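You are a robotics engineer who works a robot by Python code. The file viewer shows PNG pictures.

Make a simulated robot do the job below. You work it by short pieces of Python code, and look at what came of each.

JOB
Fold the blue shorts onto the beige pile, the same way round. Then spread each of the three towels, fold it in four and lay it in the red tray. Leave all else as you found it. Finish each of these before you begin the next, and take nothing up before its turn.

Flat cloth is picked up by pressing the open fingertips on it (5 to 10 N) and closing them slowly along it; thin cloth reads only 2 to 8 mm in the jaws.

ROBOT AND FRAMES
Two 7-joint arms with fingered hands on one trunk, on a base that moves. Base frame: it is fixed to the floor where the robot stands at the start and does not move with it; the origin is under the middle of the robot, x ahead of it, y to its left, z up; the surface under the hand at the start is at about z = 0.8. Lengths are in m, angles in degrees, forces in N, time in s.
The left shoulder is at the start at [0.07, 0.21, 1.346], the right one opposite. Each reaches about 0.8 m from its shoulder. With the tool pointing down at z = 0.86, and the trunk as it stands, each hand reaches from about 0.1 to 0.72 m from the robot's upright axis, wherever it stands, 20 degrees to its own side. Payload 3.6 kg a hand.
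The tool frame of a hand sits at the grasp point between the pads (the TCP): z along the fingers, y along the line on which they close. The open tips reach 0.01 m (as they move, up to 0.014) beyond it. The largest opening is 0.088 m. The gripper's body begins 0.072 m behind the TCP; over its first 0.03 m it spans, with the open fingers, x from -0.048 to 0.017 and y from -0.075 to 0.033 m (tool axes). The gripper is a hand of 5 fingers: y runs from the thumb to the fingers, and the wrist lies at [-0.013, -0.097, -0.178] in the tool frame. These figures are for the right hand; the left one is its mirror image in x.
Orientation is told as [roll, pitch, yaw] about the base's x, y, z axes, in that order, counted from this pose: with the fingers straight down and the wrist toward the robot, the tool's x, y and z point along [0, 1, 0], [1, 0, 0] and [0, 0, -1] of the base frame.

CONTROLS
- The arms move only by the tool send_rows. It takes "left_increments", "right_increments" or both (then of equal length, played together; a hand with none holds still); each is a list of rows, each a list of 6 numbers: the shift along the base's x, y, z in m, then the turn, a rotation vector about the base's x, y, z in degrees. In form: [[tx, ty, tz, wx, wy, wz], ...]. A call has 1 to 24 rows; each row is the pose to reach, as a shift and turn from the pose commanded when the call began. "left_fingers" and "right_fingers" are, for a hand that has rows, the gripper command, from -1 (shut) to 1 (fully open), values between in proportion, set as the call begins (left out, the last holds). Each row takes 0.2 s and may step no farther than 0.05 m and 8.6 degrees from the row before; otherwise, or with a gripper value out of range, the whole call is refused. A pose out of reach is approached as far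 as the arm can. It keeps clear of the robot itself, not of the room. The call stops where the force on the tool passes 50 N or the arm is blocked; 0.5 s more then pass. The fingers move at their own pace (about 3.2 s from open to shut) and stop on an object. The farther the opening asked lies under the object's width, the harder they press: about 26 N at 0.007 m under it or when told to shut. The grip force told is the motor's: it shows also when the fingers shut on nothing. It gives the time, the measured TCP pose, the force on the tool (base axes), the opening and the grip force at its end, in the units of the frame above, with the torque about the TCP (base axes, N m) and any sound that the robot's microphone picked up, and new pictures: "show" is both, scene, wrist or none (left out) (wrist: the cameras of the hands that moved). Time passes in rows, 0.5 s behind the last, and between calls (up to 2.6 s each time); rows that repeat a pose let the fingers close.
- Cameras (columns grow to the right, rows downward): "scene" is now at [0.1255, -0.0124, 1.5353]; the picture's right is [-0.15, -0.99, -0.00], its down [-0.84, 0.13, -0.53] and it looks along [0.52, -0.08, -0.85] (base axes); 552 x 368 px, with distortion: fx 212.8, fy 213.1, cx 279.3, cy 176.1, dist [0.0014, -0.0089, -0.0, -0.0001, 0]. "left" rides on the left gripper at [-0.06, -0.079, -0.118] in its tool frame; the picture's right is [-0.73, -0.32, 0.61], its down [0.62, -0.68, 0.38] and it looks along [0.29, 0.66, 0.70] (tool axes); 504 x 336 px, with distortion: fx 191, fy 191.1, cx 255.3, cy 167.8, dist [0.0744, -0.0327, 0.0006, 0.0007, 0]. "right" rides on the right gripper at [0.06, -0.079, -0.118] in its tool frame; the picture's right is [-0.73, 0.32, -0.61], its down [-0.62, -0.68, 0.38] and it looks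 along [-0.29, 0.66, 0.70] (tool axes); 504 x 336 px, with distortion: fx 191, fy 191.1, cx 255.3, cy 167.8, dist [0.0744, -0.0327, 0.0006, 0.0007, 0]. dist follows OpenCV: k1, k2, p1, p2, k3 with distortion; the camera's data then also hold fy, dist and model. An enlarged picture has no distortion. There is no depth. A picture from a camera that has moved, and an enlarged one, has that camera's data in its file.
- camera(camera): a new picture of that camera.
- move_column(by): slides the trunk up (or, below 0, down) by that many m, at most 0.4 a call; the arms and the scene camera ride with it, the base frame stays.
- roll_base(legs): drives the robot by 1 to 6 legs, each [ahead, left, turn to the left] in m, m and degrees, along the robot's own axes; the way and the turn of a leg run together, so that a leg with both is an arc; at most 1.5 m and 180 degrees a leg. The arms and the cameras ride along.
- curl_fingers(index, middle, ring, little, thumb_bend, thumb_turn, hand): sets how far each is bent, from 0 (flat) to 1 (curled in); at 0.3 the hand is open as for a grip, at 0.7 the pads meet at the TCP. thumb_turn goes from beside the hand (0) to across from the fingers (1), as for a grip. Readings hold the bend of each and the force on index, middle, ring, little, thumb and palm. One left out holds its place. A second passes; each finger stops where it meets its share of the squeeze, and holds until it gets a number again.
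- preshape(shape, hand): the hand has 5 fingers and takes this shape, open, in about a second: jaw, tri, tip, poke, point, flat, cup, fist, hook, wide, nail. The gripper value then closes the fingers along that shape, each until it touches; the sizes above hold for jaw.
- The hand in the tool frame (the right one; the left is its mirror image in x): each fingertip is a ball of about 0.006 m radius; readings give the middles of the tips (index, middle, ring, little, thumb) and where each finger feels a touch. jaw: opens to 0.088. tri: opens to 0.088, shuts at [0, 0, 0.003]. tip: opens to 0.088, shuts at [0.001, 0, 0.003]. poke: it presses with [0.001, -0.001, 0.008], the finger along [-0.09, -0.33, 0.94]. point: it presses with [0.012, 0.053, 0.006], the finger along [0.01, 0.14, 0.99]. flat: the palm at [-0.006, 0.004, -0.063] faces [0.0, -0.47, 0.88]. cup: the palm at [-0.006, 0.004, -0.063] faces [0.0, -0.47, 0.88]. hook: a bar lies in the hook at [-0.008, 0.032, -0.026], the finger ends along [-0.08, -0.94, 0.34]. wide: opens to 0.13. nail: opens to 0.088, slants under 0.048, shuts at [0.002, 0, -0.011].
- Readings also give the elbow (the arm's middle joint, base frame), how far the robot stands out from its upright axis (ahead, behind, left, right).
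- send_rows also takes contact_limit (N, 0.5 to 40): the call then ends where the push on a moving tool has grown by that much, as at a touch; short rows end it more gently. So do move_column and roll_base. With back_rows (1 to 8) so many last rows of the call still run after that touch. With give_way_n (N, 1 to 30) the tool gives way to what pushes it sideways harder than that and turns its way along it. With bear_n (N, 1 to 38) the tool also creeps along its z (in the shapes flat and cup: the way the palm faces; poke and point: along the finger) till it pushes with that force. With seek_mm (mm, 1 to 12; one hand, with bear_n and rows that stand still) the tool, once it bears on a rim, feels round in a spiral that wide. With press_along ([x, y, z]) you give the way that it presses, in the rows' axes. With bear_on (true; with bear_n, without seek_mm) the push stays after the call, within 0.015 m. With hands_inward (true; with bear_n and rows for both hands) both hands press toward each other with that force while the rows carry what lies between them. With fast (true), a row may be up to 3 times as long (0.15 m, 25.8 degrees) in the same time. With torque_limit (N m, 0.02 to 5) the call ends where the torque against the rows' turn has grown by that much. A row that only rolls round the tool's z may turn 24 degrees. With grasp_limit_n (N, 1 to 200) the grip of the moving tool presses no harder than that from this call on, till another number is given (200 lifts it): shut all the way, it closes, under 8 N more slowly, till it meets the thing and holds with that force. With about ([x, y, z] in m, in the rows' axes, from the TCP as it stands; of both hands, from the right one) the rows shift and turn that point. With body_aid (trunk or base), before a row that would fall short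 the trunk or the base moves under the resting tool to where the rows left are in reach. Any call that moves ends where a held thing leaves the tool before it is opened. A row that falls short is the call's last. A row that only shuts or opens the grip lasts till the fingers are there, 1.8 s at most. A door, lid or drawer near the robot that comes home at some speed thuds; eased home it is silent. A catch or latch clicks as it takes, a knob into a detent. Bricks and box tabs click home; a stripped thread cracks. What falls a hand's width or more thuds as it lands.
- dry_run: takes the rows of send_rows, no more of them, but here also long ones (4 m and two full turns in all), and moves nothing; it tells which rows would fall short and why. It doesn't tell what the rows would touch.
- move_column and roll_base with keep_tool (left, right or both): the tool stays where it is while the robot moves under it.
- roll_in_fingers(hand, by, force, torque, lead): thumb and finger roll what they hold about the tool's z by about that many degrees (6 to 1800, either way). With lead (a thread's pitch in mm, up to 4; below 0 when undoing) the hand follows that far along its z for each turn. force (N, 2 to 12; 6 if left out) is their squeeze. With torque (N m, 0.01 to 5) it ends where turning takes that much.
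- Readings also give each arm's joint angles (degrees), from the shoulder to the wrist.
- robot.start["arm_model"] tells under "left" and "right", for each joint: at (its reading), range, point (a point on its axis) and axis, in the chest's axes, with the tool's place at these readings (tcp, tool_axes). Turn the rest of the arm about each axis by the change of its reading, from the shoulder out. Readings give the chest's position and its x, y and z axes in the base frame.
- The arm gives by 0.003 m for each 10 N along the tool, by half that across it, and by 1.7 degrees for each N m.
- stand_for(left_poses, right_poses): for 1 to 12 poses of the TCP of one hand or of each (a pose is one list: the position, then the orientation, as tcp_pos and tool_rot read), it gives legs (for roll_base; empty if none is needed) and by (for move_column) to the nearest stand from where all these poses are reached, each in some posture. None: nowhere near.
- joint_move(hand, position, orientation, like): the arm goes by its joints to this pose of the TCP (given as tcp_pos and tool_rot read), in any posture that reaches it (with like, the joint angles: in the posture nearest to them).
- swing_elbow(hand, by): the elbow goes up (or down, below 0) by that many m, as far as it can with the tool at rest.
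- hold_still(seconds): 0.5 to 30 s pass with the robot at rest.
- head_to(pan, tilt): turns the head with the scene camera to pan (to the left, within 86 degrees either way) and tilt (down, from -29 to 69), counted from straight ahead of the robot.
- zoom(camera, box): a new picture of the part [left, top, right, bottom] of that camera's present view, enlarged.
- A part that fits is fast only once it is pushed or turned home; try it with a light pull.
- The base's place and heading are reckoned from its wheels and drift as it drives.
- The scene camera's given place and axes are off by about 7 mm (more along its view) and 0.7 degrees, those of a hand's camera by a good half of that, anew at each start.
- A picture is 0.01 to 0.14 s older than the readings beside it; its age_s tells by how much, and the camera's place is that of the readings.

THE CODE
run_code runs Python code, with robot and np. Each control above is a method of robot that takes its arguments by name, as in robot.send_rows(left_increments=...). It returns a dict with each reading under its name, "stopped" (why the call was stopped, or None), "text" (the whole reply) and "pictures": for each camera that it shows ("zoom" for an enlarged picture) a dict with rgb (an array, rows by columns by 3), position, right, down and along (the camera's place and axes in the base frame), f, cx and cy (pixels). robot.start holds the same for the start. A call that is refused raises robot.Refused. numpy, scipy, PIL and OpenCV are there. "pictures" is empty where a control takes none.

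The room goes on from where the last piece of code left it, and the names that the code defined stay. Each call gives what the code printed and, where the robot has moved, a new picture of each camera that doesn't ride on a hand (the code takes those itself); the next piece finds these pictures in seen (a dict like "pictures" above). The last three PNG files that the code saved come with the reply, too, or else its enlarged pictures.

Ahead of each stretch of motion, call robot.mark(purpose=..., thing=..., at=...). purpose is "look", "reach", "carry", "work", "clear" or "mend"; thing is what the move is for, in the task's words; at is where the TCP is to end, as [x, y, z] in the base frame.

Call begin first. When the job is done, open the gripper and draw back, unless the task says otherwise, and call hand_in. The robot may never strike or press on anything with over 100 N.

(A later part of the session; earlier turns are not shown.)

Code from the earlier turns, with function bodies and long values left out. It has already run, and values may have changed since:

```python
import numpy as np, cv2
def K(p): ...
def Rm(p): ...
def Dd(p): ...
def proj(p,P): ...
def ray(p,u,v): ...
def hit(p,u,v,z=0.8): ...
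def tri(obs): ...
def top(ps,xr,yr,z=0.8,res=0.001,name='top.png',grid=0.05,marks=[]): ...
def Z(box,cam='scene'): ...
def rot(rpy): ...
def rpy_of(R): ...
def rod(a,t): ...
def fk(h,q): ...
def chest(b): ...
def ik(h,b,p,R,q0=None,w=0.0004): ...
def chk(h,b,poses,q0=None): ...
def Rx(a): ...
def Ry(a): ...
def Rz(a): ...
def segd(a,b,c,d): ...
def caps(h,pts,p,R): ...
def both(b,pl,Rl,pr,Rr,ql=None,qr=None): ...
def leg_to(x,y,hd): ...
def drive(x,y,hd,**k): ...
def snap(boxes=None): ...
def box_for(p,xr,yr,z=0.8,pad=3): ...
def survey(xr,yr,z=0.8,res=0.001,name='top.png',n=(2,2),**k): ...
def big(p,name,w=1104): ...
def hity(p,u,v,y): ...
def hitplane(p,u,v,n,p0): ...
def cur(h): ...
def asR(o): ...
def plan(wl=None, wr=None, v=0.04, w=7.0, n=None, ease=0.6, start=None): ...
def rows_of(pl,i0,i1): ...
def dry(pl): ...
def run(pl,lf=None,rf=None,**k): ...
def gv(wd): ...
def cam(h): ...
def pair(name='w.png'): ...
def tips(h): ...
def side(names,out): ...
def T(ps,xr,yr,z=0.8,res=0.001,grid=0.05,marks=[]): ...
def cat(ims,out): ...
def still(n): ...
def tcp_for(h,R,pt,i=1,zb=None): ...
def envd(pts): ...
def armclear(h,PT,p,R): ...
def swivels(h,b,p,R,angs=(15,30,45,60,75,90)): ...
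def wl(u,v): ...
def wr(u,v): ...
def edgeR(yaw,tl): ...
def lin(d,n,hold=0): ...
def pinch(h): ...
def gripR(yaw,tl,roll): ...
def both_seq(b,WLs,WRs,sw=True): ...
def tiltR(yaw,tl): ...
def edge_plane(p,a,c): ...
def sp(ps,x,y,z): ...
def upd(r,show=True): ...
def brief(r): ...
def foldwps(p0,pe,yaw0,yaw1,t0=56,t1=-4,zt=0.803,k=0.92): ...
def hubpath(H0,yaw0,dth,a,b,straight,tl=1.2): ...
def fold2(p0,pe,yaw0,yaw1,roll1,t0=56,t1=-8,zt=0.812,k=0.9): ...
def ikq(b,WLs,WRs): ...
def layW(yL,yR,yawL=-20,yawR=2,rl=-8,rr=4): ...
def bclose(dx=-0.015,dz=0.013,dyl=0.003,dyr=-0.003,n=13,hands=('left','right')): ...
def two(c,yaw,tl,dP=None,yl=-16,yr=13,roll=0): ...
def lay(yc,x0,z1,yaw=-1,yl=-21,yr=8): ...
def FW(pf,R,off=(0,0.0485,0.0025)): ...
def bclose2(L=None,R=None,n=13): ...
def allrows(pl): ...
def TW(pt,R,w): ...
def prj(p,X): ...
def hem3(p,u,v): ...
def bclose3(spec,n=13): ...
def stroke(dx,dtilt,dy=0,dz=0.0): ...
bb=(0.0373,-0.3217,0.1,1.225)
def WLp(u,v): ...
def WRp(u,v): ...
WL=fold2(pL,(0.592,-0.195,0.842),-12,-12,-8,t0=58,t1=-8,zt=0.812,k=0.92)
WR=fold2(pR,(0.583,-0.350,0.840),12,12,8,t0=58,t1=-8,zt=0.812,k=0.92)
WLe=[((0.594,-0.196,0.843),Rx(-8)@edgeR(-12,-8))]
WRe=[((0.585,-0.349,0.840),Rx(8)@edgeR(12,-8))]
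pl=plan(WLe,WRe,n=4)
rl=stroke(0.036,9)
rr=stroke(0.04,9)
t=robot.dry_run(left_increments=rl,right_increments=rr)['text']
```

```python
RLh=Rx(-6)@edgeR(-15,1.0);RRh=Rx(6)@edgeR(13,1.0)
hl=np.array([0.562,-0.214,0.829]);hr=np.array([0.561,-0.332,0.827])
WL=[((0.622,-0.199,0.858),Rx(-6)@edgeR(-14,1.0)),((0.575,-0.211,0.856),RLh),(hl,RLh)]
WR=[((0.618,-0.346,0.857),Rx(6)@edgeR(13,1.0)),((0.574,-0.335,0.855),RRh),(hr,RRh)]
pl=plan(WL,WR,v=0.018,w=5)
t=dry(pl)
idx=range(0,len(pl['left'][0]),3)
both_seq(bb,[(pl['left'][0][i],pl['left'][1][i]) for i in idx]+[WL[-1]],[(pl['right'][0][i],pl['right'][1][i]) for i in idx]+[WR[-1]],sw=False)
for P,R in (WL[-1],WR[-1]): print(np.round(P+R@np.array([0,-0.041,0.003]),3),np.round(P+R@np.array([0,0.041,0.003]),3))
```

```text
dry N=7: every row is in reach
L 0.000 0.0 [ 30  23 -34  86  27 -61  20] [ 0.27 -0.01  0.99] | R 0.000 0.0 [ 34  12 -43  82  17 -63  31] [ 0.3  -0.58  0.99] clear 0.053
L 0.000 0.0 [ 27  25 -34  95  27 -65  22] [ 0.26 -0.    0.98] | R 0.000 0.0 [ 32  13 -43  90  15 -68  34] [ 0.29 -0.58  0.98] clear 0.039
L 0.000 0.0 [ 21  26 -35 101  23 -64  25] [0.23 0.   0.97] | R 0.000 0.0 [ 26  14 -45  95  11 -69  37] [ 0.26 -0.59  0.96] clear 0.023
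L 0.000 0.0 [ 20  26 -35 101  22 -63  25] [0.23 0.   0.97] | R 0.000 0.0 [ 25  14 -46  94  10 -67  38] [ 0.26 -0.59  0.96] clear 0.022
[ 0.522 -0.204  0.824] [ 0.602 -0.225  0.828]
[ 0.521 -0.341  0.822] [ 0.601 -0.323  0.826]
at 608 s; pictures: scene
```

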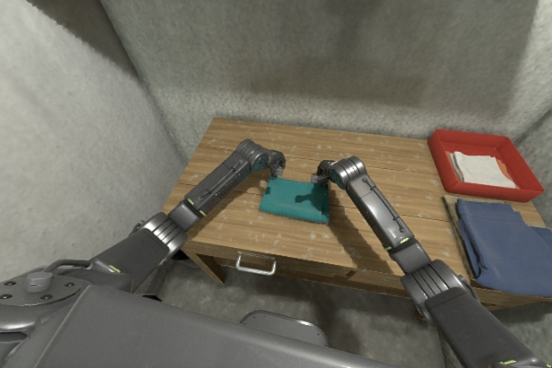

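```python
RLh=Rx(-6)@edgeR(-13,-1.3);RRh=Rx(6)@edgeR(11,-1.3)
hl=np.array([0.562,-0.207,0.830]);hr=np.array([0.561,-0.339,0.828])
WL=[((0.622,-0.198,0.858),Rx(-6)@edgeR(-13,0)),((0.575,-0.205,0.856),RLh),(hl,RLh)]
WR=[((0.618,-0.348,0.857),Rx(6)@edgeR(12,0)),((0.574,-0.341,0.855),RRh),(hr,RRh)]
pl=plan(WL,WR,n=9)
t=dry(pl)
both_seq(bb,[WL[-1]],[WR[-1]],sw=False)
for P,R in (WL[-1],WR[-1]): print(np.round(P+R@np.array([0,-0.041,0.003]),3),np.round(P+R@np.array([0,0.041,0.003]),3))
if 'every row' in t:
    robot.mark(purpose="reach",thing="teal towel",at=[0.562,-0.273,0.829])
    r=run(pl,lf=gv(0.07),rf=gv(0.07))
    print(tips('left'),tips('right'))
    Lb,Rb=pair()
    ps,raw=survey((0.35,0.75),(-0.5,-0.05),z=0.815,res=0.0006)
```

```text
dry N=9: every row is in reach
L 0.000 0.0 [ 21  26 -35 100  23 -66  26] [0.23 0.   0.97] | R 0.000 0.0 [ 26  13 -45  94  11 -70  38] [ 0.26 -0.59  0.96] clear 0.028
[ 0.522 -0.198  0.827] [ 0.602 -0.217  0.827]
[ 0.521 -0.347  0.825] [ 0.601 -0.331  0.825]
t=610.3 stop=None
 L p[0.5615, -0.207, 0.8307] r[-6.0, -0.4, -12.9] F[0.3, -0.3, 0.0] w0.0700 g0.2 ff[0.1, 0.0, 0.1, 0.0, 0.0, 0.0] el[0.228, 0.005, 0.968] q[21, 25, -35, 100, 22, -66, 27]
 R p[0.561, -0.3392, 0.8283] r[5.8, -0.3, 11.1] F[0.6, 0.6, 1.1] w0.0684 g6.1 ff[0.1, 0.0, 0.1, 0.0, 0.0, 0.0] el[0.257, -0.586, 0.963] q[26, 14, -44, 95, 11, -70, 38]
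  more: {"left joints allow a turn about the tool's z of": [110.0, -20.0], "right joints allow a turn about the tool's z of": [20.0, -120.0]}
[[ 0.5999 -0.2231  0.8273]
 [ 0.6029 -0.2095  0.8272]
 [ 0.5619 -0.18    0.8753]
 [ 0.5613 -0.1696  0.8793]
 [ 0.5201 -0.1978  0.8291]] [[ 0.5974 -0.3241  0.8253]
 [ 0.599  -0.3387  0.8253]
 [ 0.5604 -0.3658  0.873 ]
 [ 0.5611 -0.3758  0.8779]
 [ 0.5251 -0.3461  0.8256]]
at 610 s; pictures: scene, w.png, top.png
```

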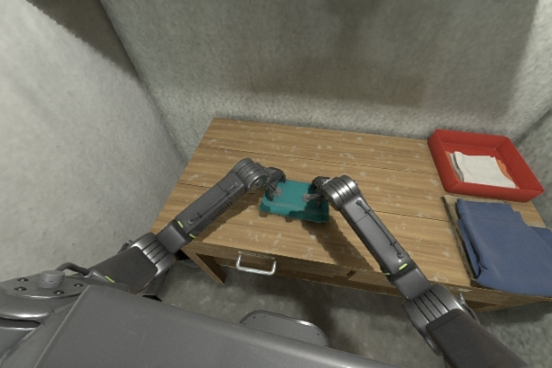

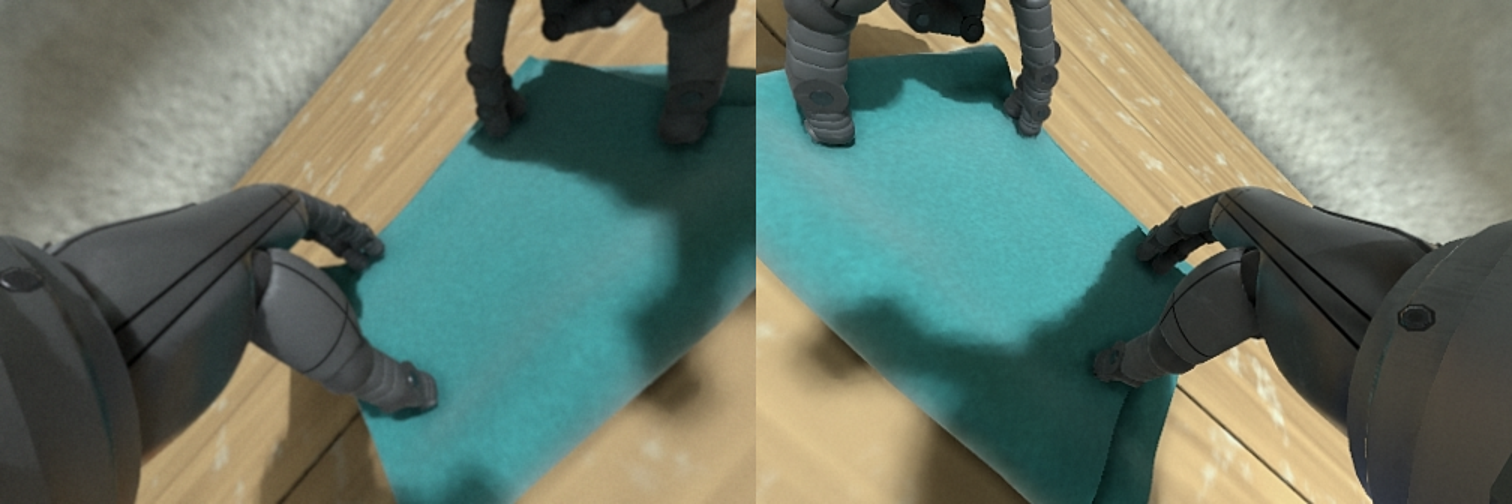

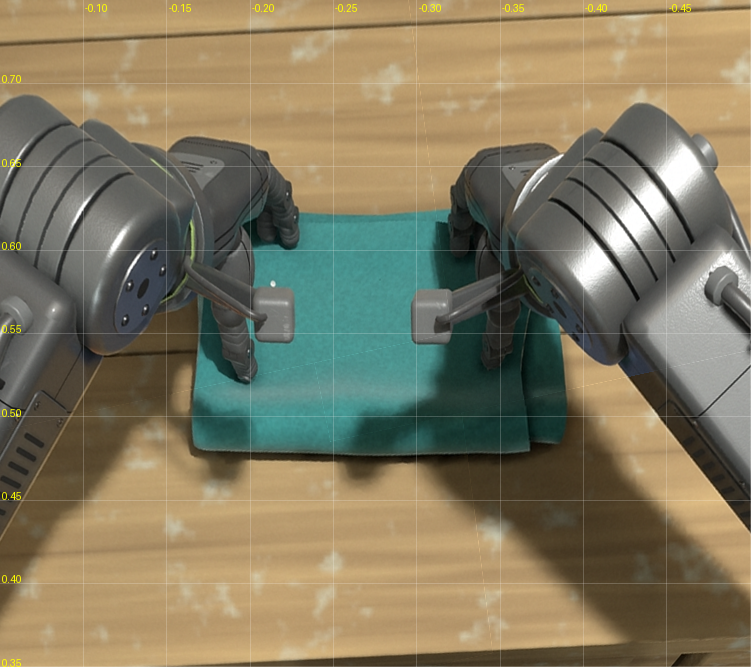

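```python
pL,RL0=cur('left');pR,RR0=cur('right')
c0=(pL+pR)/2; c1=c0+np.array([-0.154,-0.056,0]); Q=Rz(2.5)
pl=plan([(c1+Q@(pL-c0),Q@RL0)],[(c1+Q@(pR-c0),Q@RR0)],v=0.02,ease=0.8)
t=dry(pl)
both_seq(bb,[(c1+Q@(pL-c0),Q@RL0)],[(c1+Q@(pR-c0),Q@RR0)],sw=False)
if 'every row' in t:
    rw=allrows(pl); rw={k:still(4)+v for k,v in rw.items()}
    robot.mark(purpose="work",thing="teal towel",at=[float(a) for a in c1])
    r=upd(robot.send_rows(**rw,bear_n=4.5,press_along=[0,0,-1]))
    print(tips('left'),tips('right'))
    Lb,Rb=pair()
    ps,raw=survey((0.28,0.6),(-0.55,-0.12),z=0.815,res=0.0006)
```

```text
dry N=10: every row is in reach
L 0.000 0.0 [ -1  25 -41 127  -1 -76  41] [ 0.12 -0.    0.94] | R 0.000 0.0 [  4  31 -45 127   5 -73  44] [ 0.15 -0.68  0.96] clear 0.028
t=613.8 stop=None
 L p[0.4055, -0.2633, 0.8231] r[-6.1, -0.6, -10.9] F[1.8, -0.6, 3.8] w0.0708 g0.0 ff[0.0, 0.0, 0.0, 0.0, 0.1, 0.1] el[0.122, -0.001, 0.938] q[-1, 24, -42, 125, -1, -74, 41]
 R p[0.41, -0.3951, 0.823] r[5.9, 0.0, 13.5] F[1.9, 1.7, 3.4] w0.0556 g0.3 ff[0.0, 0.0, 0.0, 0.0, 0.0, 0.0] el[0.141, -0.673, 0.955] q[3, 31, -43, 126, 5, -72, 43]
  more: {"left joints allow a turn about the tool's z of": [260.0, -10.0], "right joints allow a turn about the tool's z of": [30.0, -250.0]}
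[[ 0.4441 -0.2784  0.8209]
 [ 0.4469 -0.2632  0.8194]
 [ 0.4048 -0.2362  0.8677]
 [ 0.4038 -0.2258  0.8716]
 [ 0.3641 -0.2558  0.8197]] [[ 0.4402 -0.3801  0.8195]
 [ 0.4431 -0.3941  0.8197]
 [ 0.4106 -0.421   0.869 ]
 [ 0.4115 -0.4313  0.8723]
 [ 0.3776 -0.4014  0.8201]]
at 614 s; pictures: scene, w.png, top.png
```

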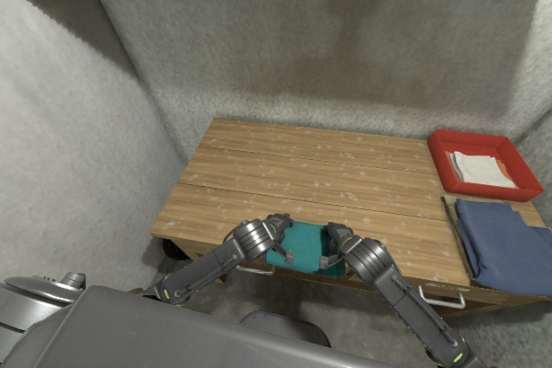

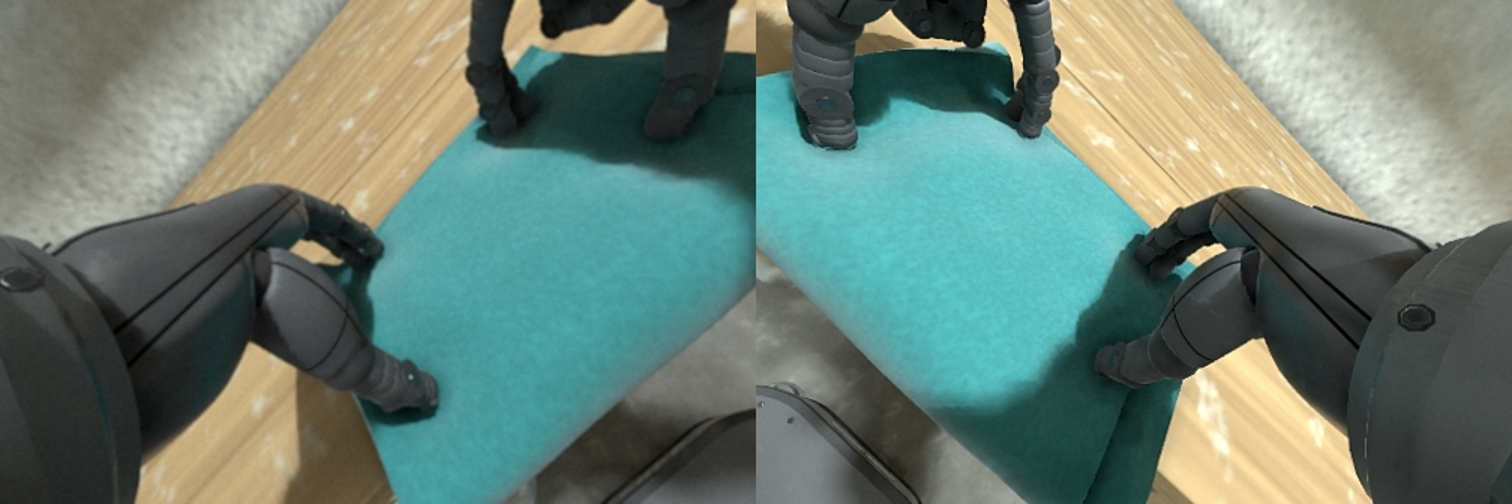

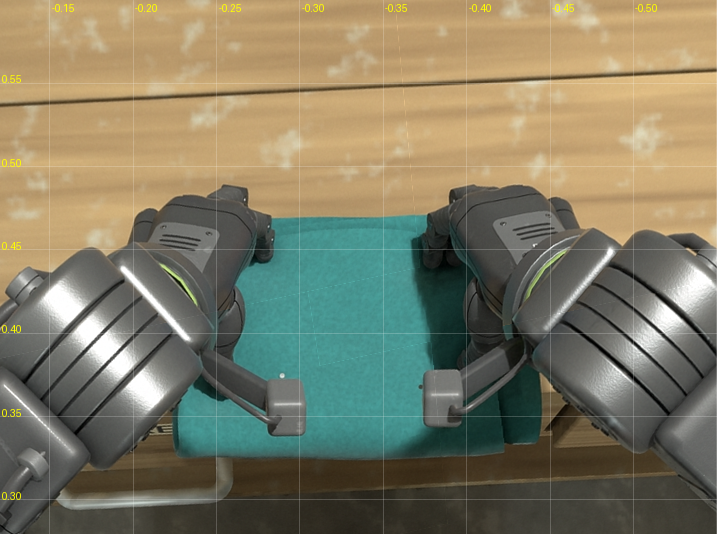

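```python
pL,RL0=cur('left');pR,RR0=cur('right')
RL=edgeR(-15,57);RR=edgeR(14,57);w=0.078
WL=[(pL+[-0.003,0,0.026],Rx(-5)@edgeR(-12,4)),TW((0.312,-0.256,0.846),Rx(-3)@edgeR(-14,26),w),TW((0.296,-0.256,0.80),edgeR(-15,46),w),TW((0.312,-0.258,0.770),edgeR(-15,55),w),TW((0.340,-0.262,0.767),RL,w)]
WR=[(pR+[-0.003,0,0.026],Rx(5)@edgeR(13.5,4)),TW((0.316,-0.404,0.846),Rx(3)@edgeR(14,26),w),TW((0.300,-0.404,0.80),edgeR(14,46),w),TW((0.317,-0.402,0.770),edgeR(14,55),w),TW((0.346,-0.398,0.767),RR,w)]
pl=plan(WL,WR,v=0.024,w=6)
t=dry(pl)
idx=list(range(0,len(pl['left'][0]),2))+[len(pl['left'][0])-1]
both_seq(bb,[(pl['left'][0][i],pl['left'][1][i]) for i in idx],[(pl['right'][0][i],pl['right'][1][i]) for i in idx],sw=False)
for h in ('left',):
    P,R=pl[h]
    for i in range(0,len(P)):
        print(h,i,np.round(P[i]+R[i]@np.array([0,-(w/2+0.006),0.003]),3),np.round(P[i]+R[i]@np.array([0,(w/2+0.006),0.003]),3))
```

```text
dry N=13: every row is in reach
L 0.000 0.0 [ -2  25 -41 126  -1 -74  41] [ 0.12 -0.    0.94] | R 0.000 0.0 [  3  31 -44 126   4 -72  43] [ 0.14 -0.67  0.95] clear 0.029
L 0.000 0.0 [ -3  26 -42 131  -5 -75  41] [0.12 0.   0.94] | R 0.000 0.0 [  1  31 -44 131  -1 -73  44] [ 0.13 -0.68  0.95] clear 0.029
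L 0.000 0.0 [-10  29 -44 136 -18 -67  44] [0.08 0.02 0.95] | R 0.000 0.0 [ -8  34 -46 137 -17 -66  49] [ 0.09 -0.69  0.96] clear 0.033
L 0.000 0.0 [-23  32 -46 137 -43 -51  56] [0.02 0.03 0.97] | R 0.000 0.0 [-21  36 -47 138 -43 -53  60] [ 0.04 -0.7   0.98] clear 0.038
L 0.000 0.0 [-26  36 -52 128 -78 -45  85] [0.01 0.05 0.98] | R 0.000 0.0 [-24  39 -53 128 -77 -48  88] [ 0.02 -0.71  0.99] clear 0.042
L 0.000 0.0 [ -19   36  -61  112 -103  -54  112] [0.03 0.05 0.97] | R 0.000 0.0 [ -18   38  -62  112 -102  -56  112] [ 0.04 -0.7   0.98] clear 0.044
L 0.000 0.0 [ -15   34  -62  104 -109  -57  120] [0.05 0.04 0.96] | R 0.000 0.0 [ -14   35  -63  104 -107  -58  120] [ 0.06 -0.69  0.96] clear 0.040
L 0.000 0.0 [ -13   33  -62  103 -108  -56  120] [0.06 0.03 0.96] | R 0.000 0.0 [ -12   35  -62  103 -107  -57  120] [ 0.07 -0.69  0.96] clear 0.036
left 0 [ 0.361 -0.255  0.82 ] [ 0.45  -0.272  0.821]
left 1 [ 0.361 -0.255  0.831] [ 0.449 -0.272  0.834]
left 2 [ 0.359 -0.255  0.842] [ 0.447 -0.273  0.85 ]
left 3 [ 0.353 -0.255  0.846] [ 0.44  -0.273  0.86 ]
left 4 [ 0.34  -0.255  0.849] [ 0.425 -0.273  0.871]
left 5 [ 0.324 -0.256  0.849] [ 0.406 -0.273  0.88 ]
left 6 [ 0.311 -0.256  0.846] [ 0.39  -0.273  0.887]
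left 7 [ 0.303 -0.256  0.835] [ 0.376 -0.273  0.885]
left 8 [ 0.297 -0.256  0.819] [ 0.364 -0.273  0.876]
left 9 [ 0.296 -0.256  0.801] [ 0.357 -0.272  0.866]
left 10 [ 0.303 -0.257  0.781] [ 0.357 -0.272  0.851]
left 11 [ 0.314 -0.258  0.77 ] [ 0.363 -0.271  0.844]
left 12 [ 0.327 -0.26   0.767] [ 0.375 -0.273  0.843]
left 13 [ 0.34  -0.262  0.767] [ 0.387 -0.275  0.842]
at 614 s; pictures: scene
```

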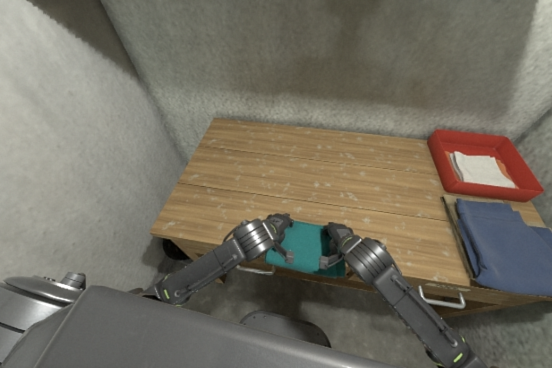

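```python
robot.mark(purpose="reach",thing="teal towel",at=[0.364,-0.33,0.806])
r=run(pl,lf=gv(0.078),rf=gv(0.078))
print(tips('left'),tips('right'))
Lb,Rb=pair()
ps,raw=survey((0.28,0.6),(-0.55,-0.12),z=0.815,res=0.0006)
```

```text
t=617.7 stop=None
 L p[0.3606, -0.2668, 0.8043] r[-0.7, -56.6, -14.3] F[1.5, 0.2, -0.9] w0.0772 g0.0 ff[0.0, 0.0, 0.0, 0.0, 0.0, 0.0] el[0.025, 0.014, 0.955] q[-20, 28, -52, 103, -116, -48, 124]
 R p[0.3668, -0.3927, 0.8049] r[-0.1, -57.0, 14.3] F[-1.7, 2.1, 1.4] w0.0768 g0.1 ff[0.0, 0.0, 0.1, 0.0, 0.0, 0.1] el[0.029, -0.667, 0.96] q[-20, 30, -50, 103, -116, -49, 125]
  more: {"left joints allow a turn about the tool's z of": [150.0, -100.0], "right joints allow a turn about the tool's z of": [110.0, -180.0]}
[[ 0.3847 -0.2807  0.8404]
 [ 0.3887 -0.2663  0.8407]
 [ 0.3253 -0.2349  0.8257]
 [ 0.3221 -0.2242  0.826 ]
 [ 0.3375 -0.2609  0.7641]] [[ 0.3917 -0.3795  0.8399]
 [ 0.395  -0.3925  0.842 ]
 [ 0.3303 -0.4235  0.826 ]
 [ 0.3278 -0.4333  0.8274]
 [ 0.3444 -0.3981  0.7648]]
at 618 s; pictures: scene, w.png, top.png
```

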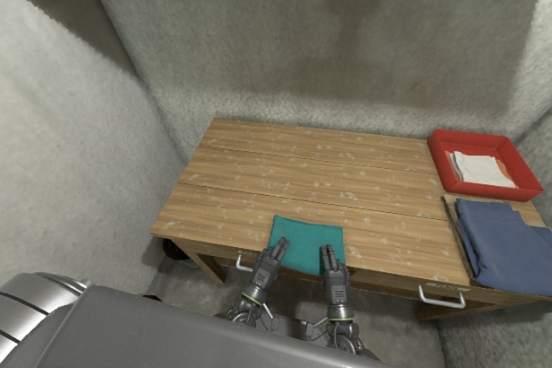

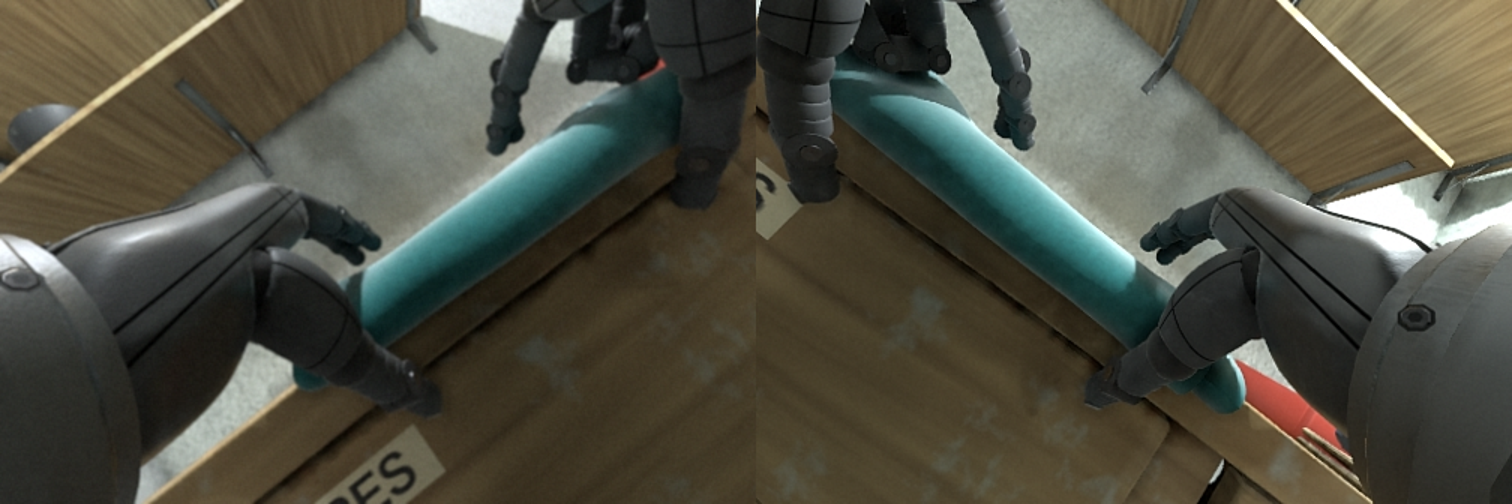

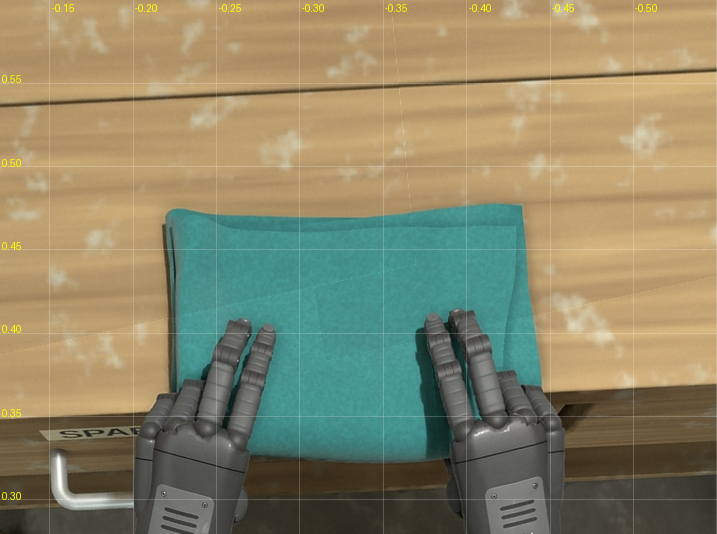

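```python
kw=bclose3({'left':([0.341,0.343,0.3435],[0.78,0.795,0.806],-0.262),'right':([0.348,0.350,0.3505],[0.78,0.795,0.806],-0.397)},n=16)
print(np.round(kw['left_increments'],4)[[0,4,8,12,15],:3])
robot.mark(purpose="reach",thing="teal towel",at=[0.348,-0.33,0.813])
r=upd(robot.send_rows(**kw))
Lb,Rb=pair()
ps,raw=survey((0.28,0.6),(-0.55,-0.12),z=0.815,res=0.0006)
```

```text
[[-0.0019  0.0006  0.001 ]
 [-0.0063  0.0019  0.0034]
 [-0.0107  0.0032  0.0058]
 [-0.0159  0.0045  0.0082]
 [-0.0163  0.0046  0.0084]]
t=621.5 stop=None
 L p[0.344, -0.2635, 0.8139] r[-0.7, -56.7, -14.3] F[3.1, -1.1, 2.1] w0.0008 g26.0 ff[0.1, 0.0, 0.0, 0.1, 0.1, 0.0] el[0.014, 0.022, 0.962] q[-22, 30, -52, 106, -116, -49, 123]
 R p[0.351, -0.3966, 0.8137] r[-0.1, -57.2, 14.3] F[-0.7, 3.3, 5.3] w0.0000 g26.0 ff[0.0, 0.1, 0.0, 0.1, 0.0, 0.1] el[0.019, -0.675, 0.967] q[-23, 32, -50, 106, -116, -50, 124]
  more: {'left_mean force': [3.05, -2.17, 2.03], 'right_mean force': [-0.26, 4.81, 4.92], "left joints allow a turn about the tool's z of": [140.0, -100.0], "right joints allow a turn about the tool's z of": [110.0, -150.0]}
at 621 s; pictures: scene, w.png, top.png
```

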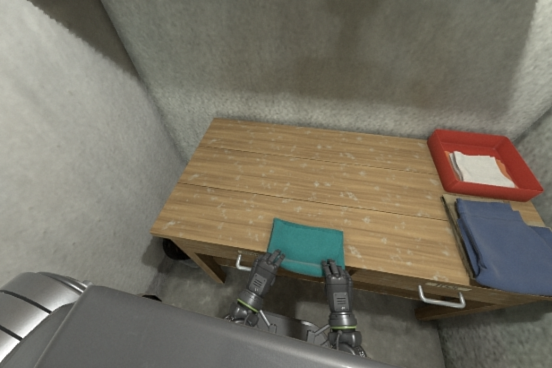

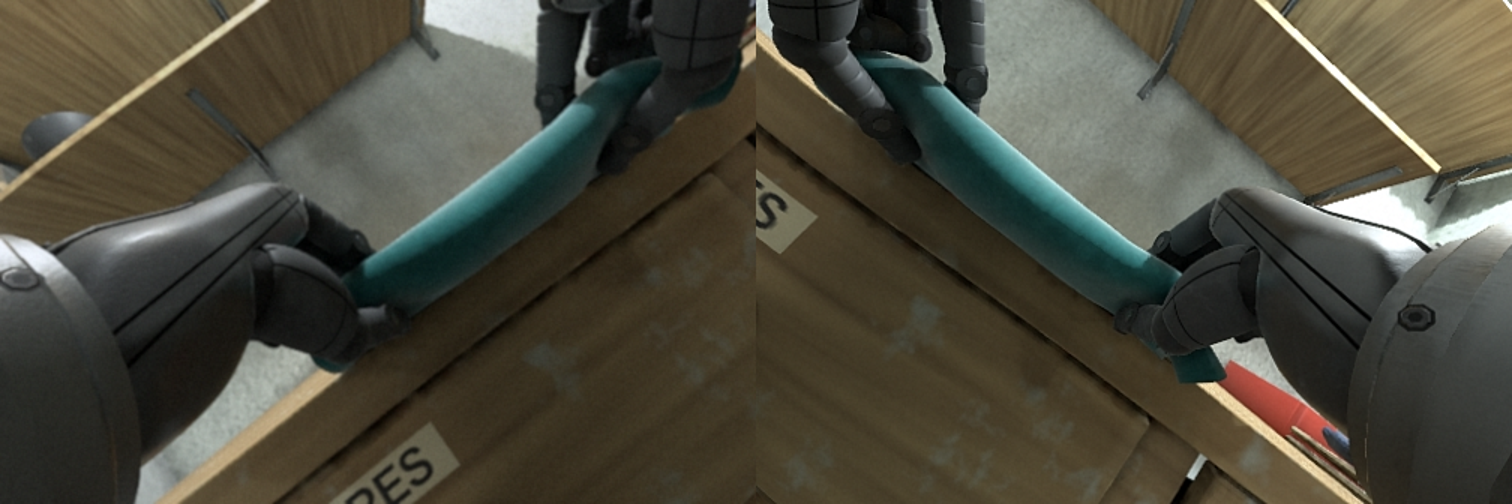

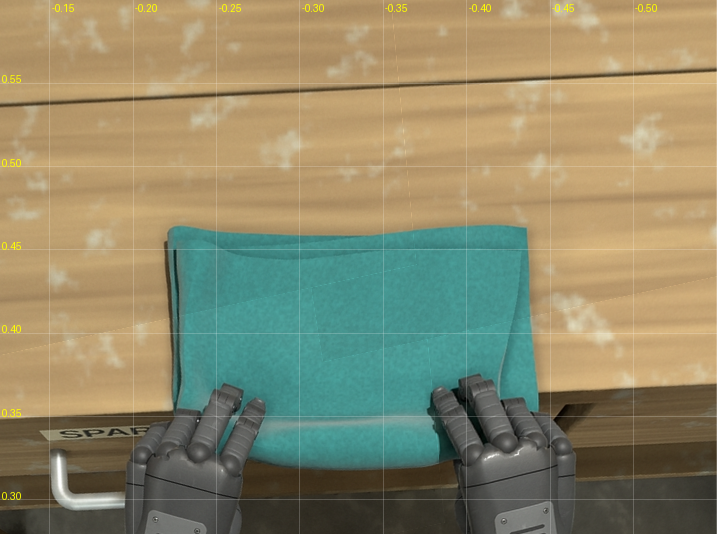

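```python
zt=Z([420,115,552,215]);big(zt,'c.png',1200)
pL,_=cur('left');pR,_=cur('right');dP=pL-pR;print(dP)
dP0=np.array([-0.002,0.133,0])
for tz in (1.225,1.26):
    b2=(0.116,-0.562,-15,tz)
    print('trunk',tz)
    ql=[30,20,-40,80,-10,-50,50];qr=[10,20,-30,100,-10,-50,40]
    for c,tl in [((0.77,-0.835,1.125),50),((0.875,-0.92,1.125),52),((0.89,-0.92,1.125),52),((0.90,-0.92,1.125),54)]:
        a,b=two(c,0,tl,dP0,yl=-27,yr=1); ql,qr=both(b2,*a,*b,ql,qr)
    b3=(0.116,-0.562,-15,tz-0.14)
    for c,tl in [((0.89,-0.92,0.985),52),((0.86,-0.92,0.94),45),((0.83,-0.92,0.905),35),((0.80,-0.92,0.885),25)]:
        a,b=two(c,0,tl,dP0,yl=-27,yr=1); ql,qr=both(b3,*a,*b,ql,qr)
```

```text
[-0.007   0.1331  0.0002]
trunk 1.225
L 0.000 0.0 [ 48   6 -43  90 -16 -51  46] [ 0.48 -0.43  1.04] | R 0.000 0.0 [ 47  29 -33  90  19 -32  27] [ 0.31 -0.97  1.06] clear 0.043
L 0.000 0.0 [ 74 -16 -44  24 -40 -20  77] [ 0.49 -0.55  1.16] | R 0.000 0.1 [ 68  10  -9  32  74 -22 -60] [ 0.4  -0.91  1.14] clear 0.043
L 0.008 0.3 [ 79 -19 -48  11 -51 -15  95] [ 0.48 -0.57  1.19] | R 0.004 0.5 [ 78   6   2  12  87 -22 -88] [ 0.42 -0.9   1.19] clear 0.043
L 0.016 0.5 [ 79 -18 -53  11 -58 -15 106] [ 0.48 -0.56  1.19] | R 0.012 1.3 [ 77   5   6  11  91 -21 -96] [ 0.42 -0.89  1.19] clear 0.043
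L 0.008 0.3 [ 79 -19 -50  11 -50 -15  96] [ 0.48 -0.57  1.05] | R 0.004 0.5 [ 78   6   2  11  88 -22 -90] [ 0.42 -0.9   1.05] clear 0.043
L 0.000 0.0 [ 71 -14 -52  29 -22 -25  68] [ 0.49 -0.54  1.01] | R 0.012 1.6 [ 79   7   0   4  85 -25 -87] [ 0.41 -0.9   1.06] clear 0.042
L 0.000 0.0 [ 68 -11 -53  38  -5 -36  52] [ 0.49 -0.53  0.99] | R 0.022 3.8 [ 79   9 -11   4  73 -30 -66] [ 0.41 -0.9   1.06] clear 0.039
L 0.000 0.0 [ 67 -12 -52  43   5 -47  44] [ 0.49 -0.53  0.98] | R 0.028 5.8 [ 81  10 -19   4  63 -38 -49] [ 0.41 -0.9   1.07] clear 0.034
trunk 1.26
L 0.000 0.0 [ 45   6 -44  88 -20 -47  49] [ 0.47 -0.43  1.06] | R 0.000 0.0 [ 44  30 -35  88  14 -28  31] [ 0.3  -0.97  1.08] clear 0.043
L 0.002 0.1 [ 75 -17 -55  15 -52 -18 102] [ 0.48 -0.56  1.2 ] | R 0.000 0.1 [ 76  19 -72  26  10  11  62] [ 0.4  -0.93  1.2 ] clear 0.043
L 0.013 0.4 [ 76 -18 -57  11 -56 -16 109] [ 0.48 -0.57  1.21] | R 0.008 0.9 [ 79  11 -75  11  10  17  64] [ 0.41 -0.89  1.21] clear 0.043
L 0.021 0.7 [ 76 -17 -61  11 -62 -16 118] [ 0.48 -0.56  1.21] | R 0.016 1.8 [ 78  10 -71  11  14  17  56] [ 0.42 -0.89  1.21] clear 0.043
L 0.013 0.4 [ 76 -18 -59  11 -55 -16 110] [ 0.48 -0.57  1.07] | R 0.008 0.9 [ 79  11 -77  11  12  17  63] [ 0.41 -0.89  1.07] clear 0.043
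L 0.001 0.0 [ 75 -21 -58   8 -43 -16  96] [ 0.47 -0.58  1.06] | R 0.000 0.0 [ 76  22 -84  31  13   7  69] [ 0.39 -0.94  1.05] clear 0.042
L 0.000 0.0 [ 67 -12 -60  32  -7 -31  61] [ 0.48 -0.54  1.02] | R 0.000 0.0 [  84   28 -108   44   22    1   79] [ 0.37 -0.97  1.08] clear 0.039
L 0.000 0.0 [ 66 -12 -59  38   5 -42  50] [ 0.48 -0.53  1.02] | R 0.000 0.1 [  82   33 -100   52   81  -13   14] [ 0.36 -0.99  1.08] clear 0.034
at 621 s; pictures: c.png
```

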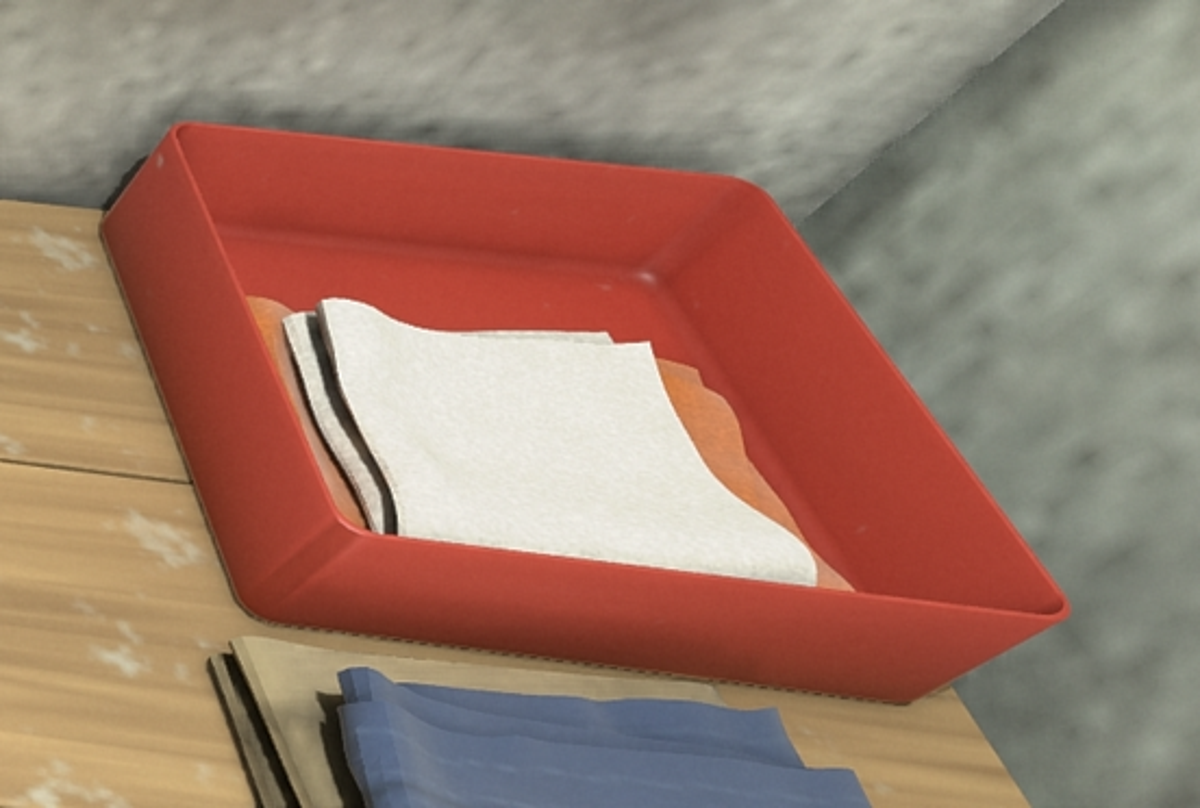

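```python
dP0=np.array([-0.003,0.132,0])
W=[two((0.362,-0.33,0.86),0,56,np.array([-0.006,0.132,0]),yl=-14.3,yr=14.3),two((0.45,-0.335,0.97),0,53,dP0,yl=-15,yr=14),two((0.61,-0.35,1.11),0,49,dP0,yl=-15.5,yr=13.5)]
pl=plan([a[0] for a in W],[a[1] for a in W],v=0.034,w=6)
t=dry(pl)
if 'every row' in t:
    robot.mark(purpose="carry",thing="teal towel",at=[0.61,-0.35,1.11])
    r=run(pl)
    Lb,Rb=pair()
    big(snap(),'s.png')
```

```text
dry N=14: every row is in reach
t=625.6 stop=None
 L p[0.609, -0.2835, 1.1087] r[0.1, -49.1, -15.4] F[2.0, -1.3, -1.1] w0.0000 g26.3 ff[0.0, 0.0, 0.1, 0.0, 0.0, 0.0] el[0.278, -0.024, 0.986] q[32, 19, -38, 122, -9, -59, 39]
 R p[0.612, -0.4163, 1.1086] r[0.3, -48.7, 13.4] F[-0.5, 3.5, 0.5] w0.0000 g25.9 ff[0.0, 0.0, 0.0, 0.1, 0.1, 0.0] el[0.268, -0.677, 1.007] q[31, 32, -36, 125, -4, -57, 45]
  more: {"left joints allow a turn about the tool's z of": [310.0, -50.0], "right joints allow a turn about the tool's z of": [50.0, -300.0]}
at 626 s; pictures: scene, w.png, s.png
```

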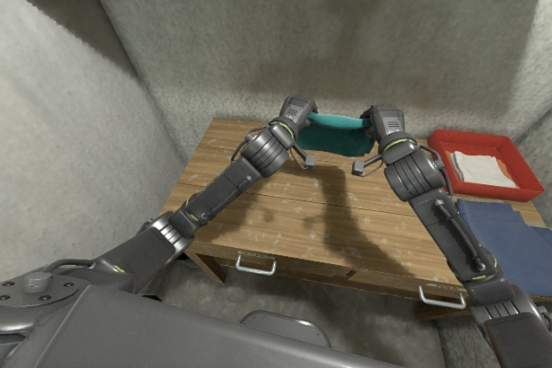

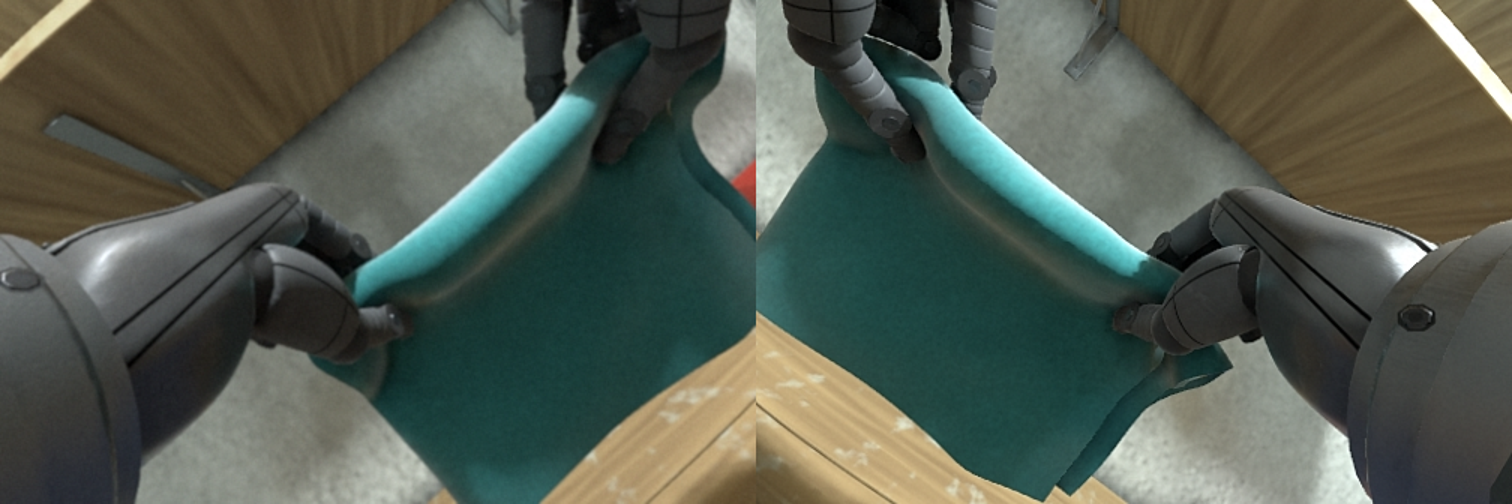

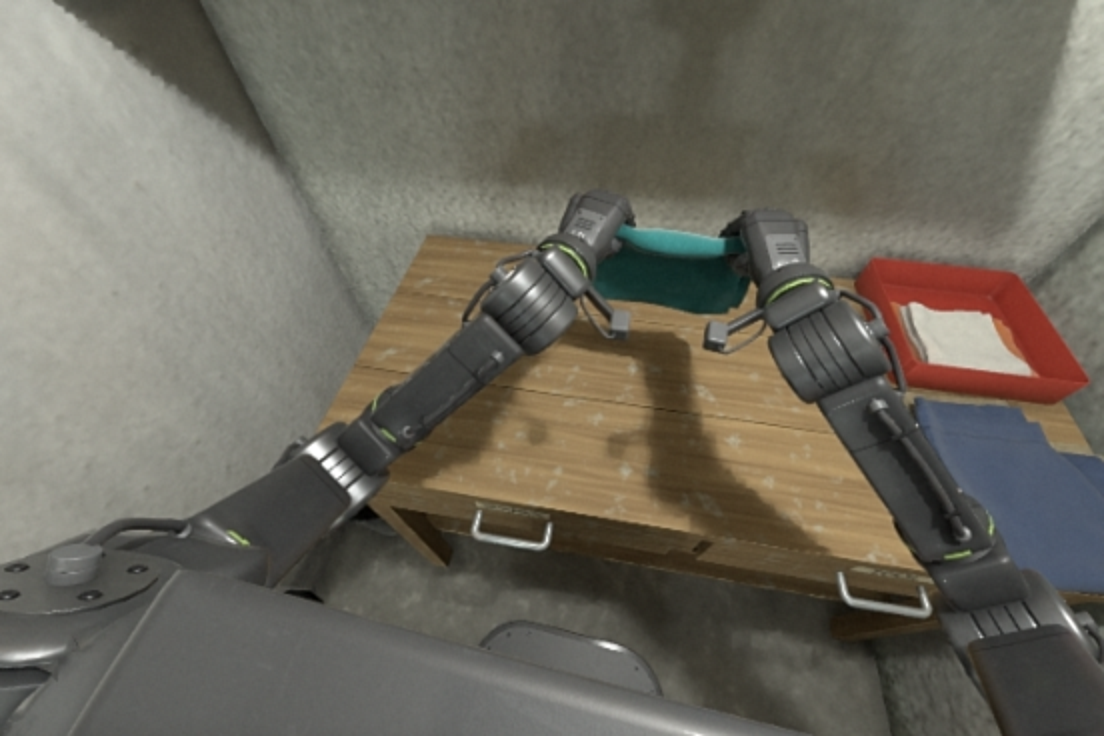

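```python
robot.mark(purpose="carry",thing="teal towel",at=[0.662,-0.737,1.11])
r=drive(0.116,-0.562,-15)
Lb,Rb=pair()
big(snap(),'s.png')
```

```text
t=628.8 stop=None
 L p[0.6806, -0.6751, 1.1086] r[0.2, -49.0, -30.1] F[1.5, -2.0, -1.3] w0.0000 g26.3 ff[0.0, 0.1, 0.0, 0.0, 0.1, 0.1] el[0.427, -0.341, 0.986] q[32, 19, -38, 122, -9, -59, 39]
 R p[0.6497, -0.8043, 1.1087] r[0.2, -48.7, -1.3] F[-0.2, 4.0, 0.3] w0.0000 g26.1 ff[0.1, 0.0, 0.1, 0.1, 0.1, 0.0] el[0.251, -0.97, 1.007] q[31, 32, -36, 125, -4, -57, 45]
 base [0.116, -0.5629, -14.4] [0.6, 0.27, 0.37, 0.43] [0.1192, -0.5668, 1.225]
at 629 s; pictures: scene, w.png, s.png
```

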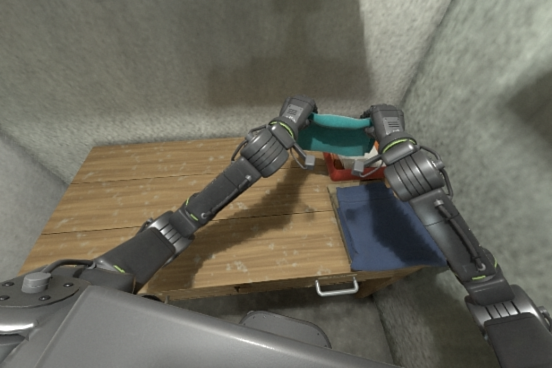

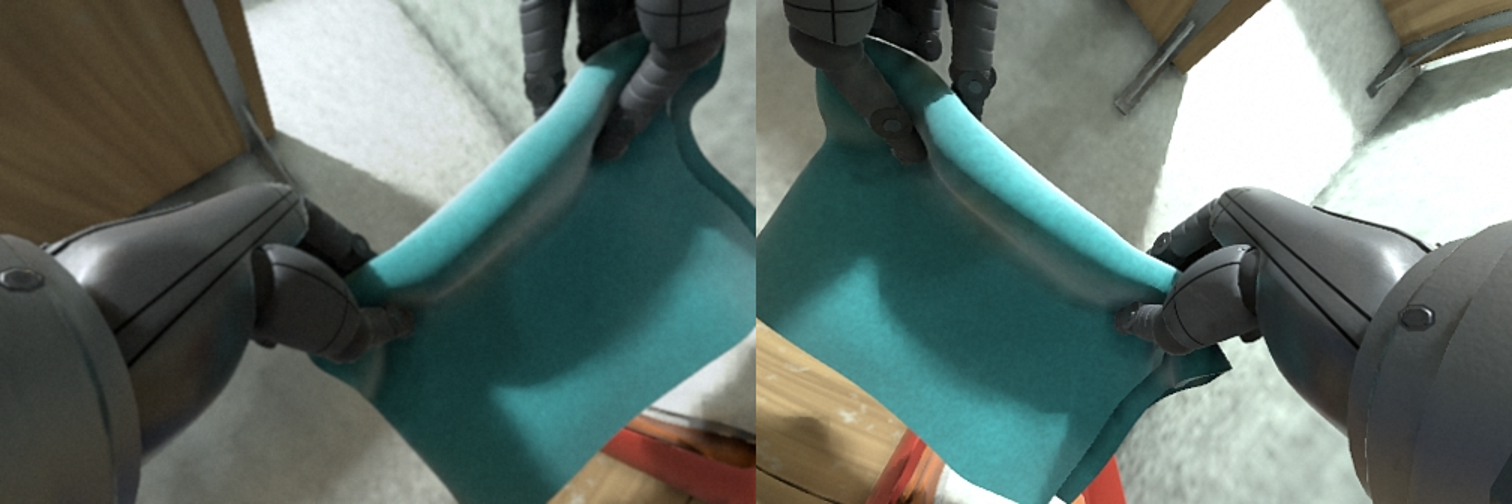

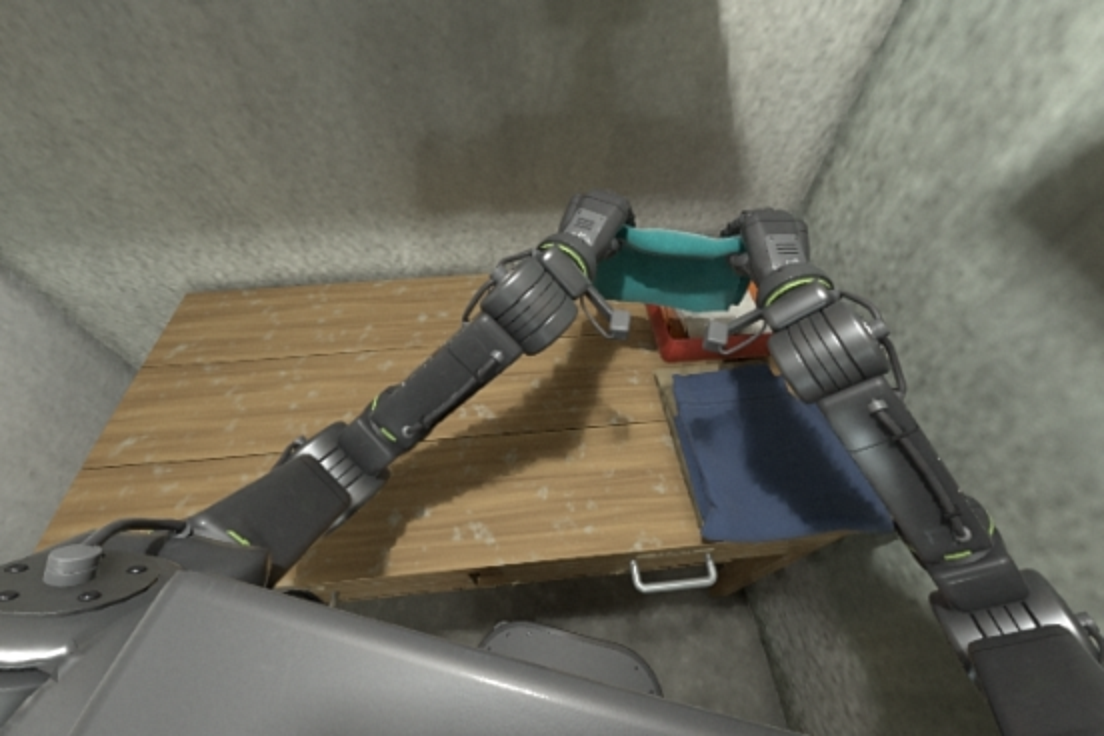

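```python
bb=(0.116,-0.5629,-14.4,1.225)
W=[two((0.77,-0.835,1.11),-6,50,dP0,yl=-23,yr=6),two((0.877,-0.918,1.105),0,52,np.array([-0.002,0.132,0]),yl=-27,yr=1)]
pl=plan([a[0] for a in W],[a[1] for a in W],v=0.03,w=6)
t=dry(pl)
if 'every row' in t:
    robot.mark(purpose="carry",thing="teal towel",at=[0.877,-0.918,1.105])
    r=run(pl)
    Lb,Rb=pair()
    zs=Z([290,95,430,200]);big(zs,'c.png',1200)
```

```text
dry N=12: every row is in reach
t=632.5 stop=None
 L p[0.8781, -0.8548, 1.1035] r[0.2, -52.0, -27.1] F[2.0, -1.4, -1.3] w0.0000 g26.1 ff[0.2, 0.0, 0.0, 0.1, 0.0, 0.1] el[0.475, -0.57, 1.182] q[77, -20, -49, 11, -58, -16, 102]
 R p[0.8801, -0.9862, 1.1046] r[0.4, -52.0, 0.8] F[-0.9, 3.5, 1.1] w0.0000 g26.1 ff[0.1, 0.1, 0.0, 0.0, 0.0, 0.0] el[0.391, -0.947, 1.182] q[81, 22, -88, 32, 46, 9, 40]
  more: {"left joints allow a turn about the tool's z of": [20.0, 0.0], "right joints allow a turn about the tool's z of": [0.0, -10.0]}
at 633 s; pictures: scene, w.png, c.png
```

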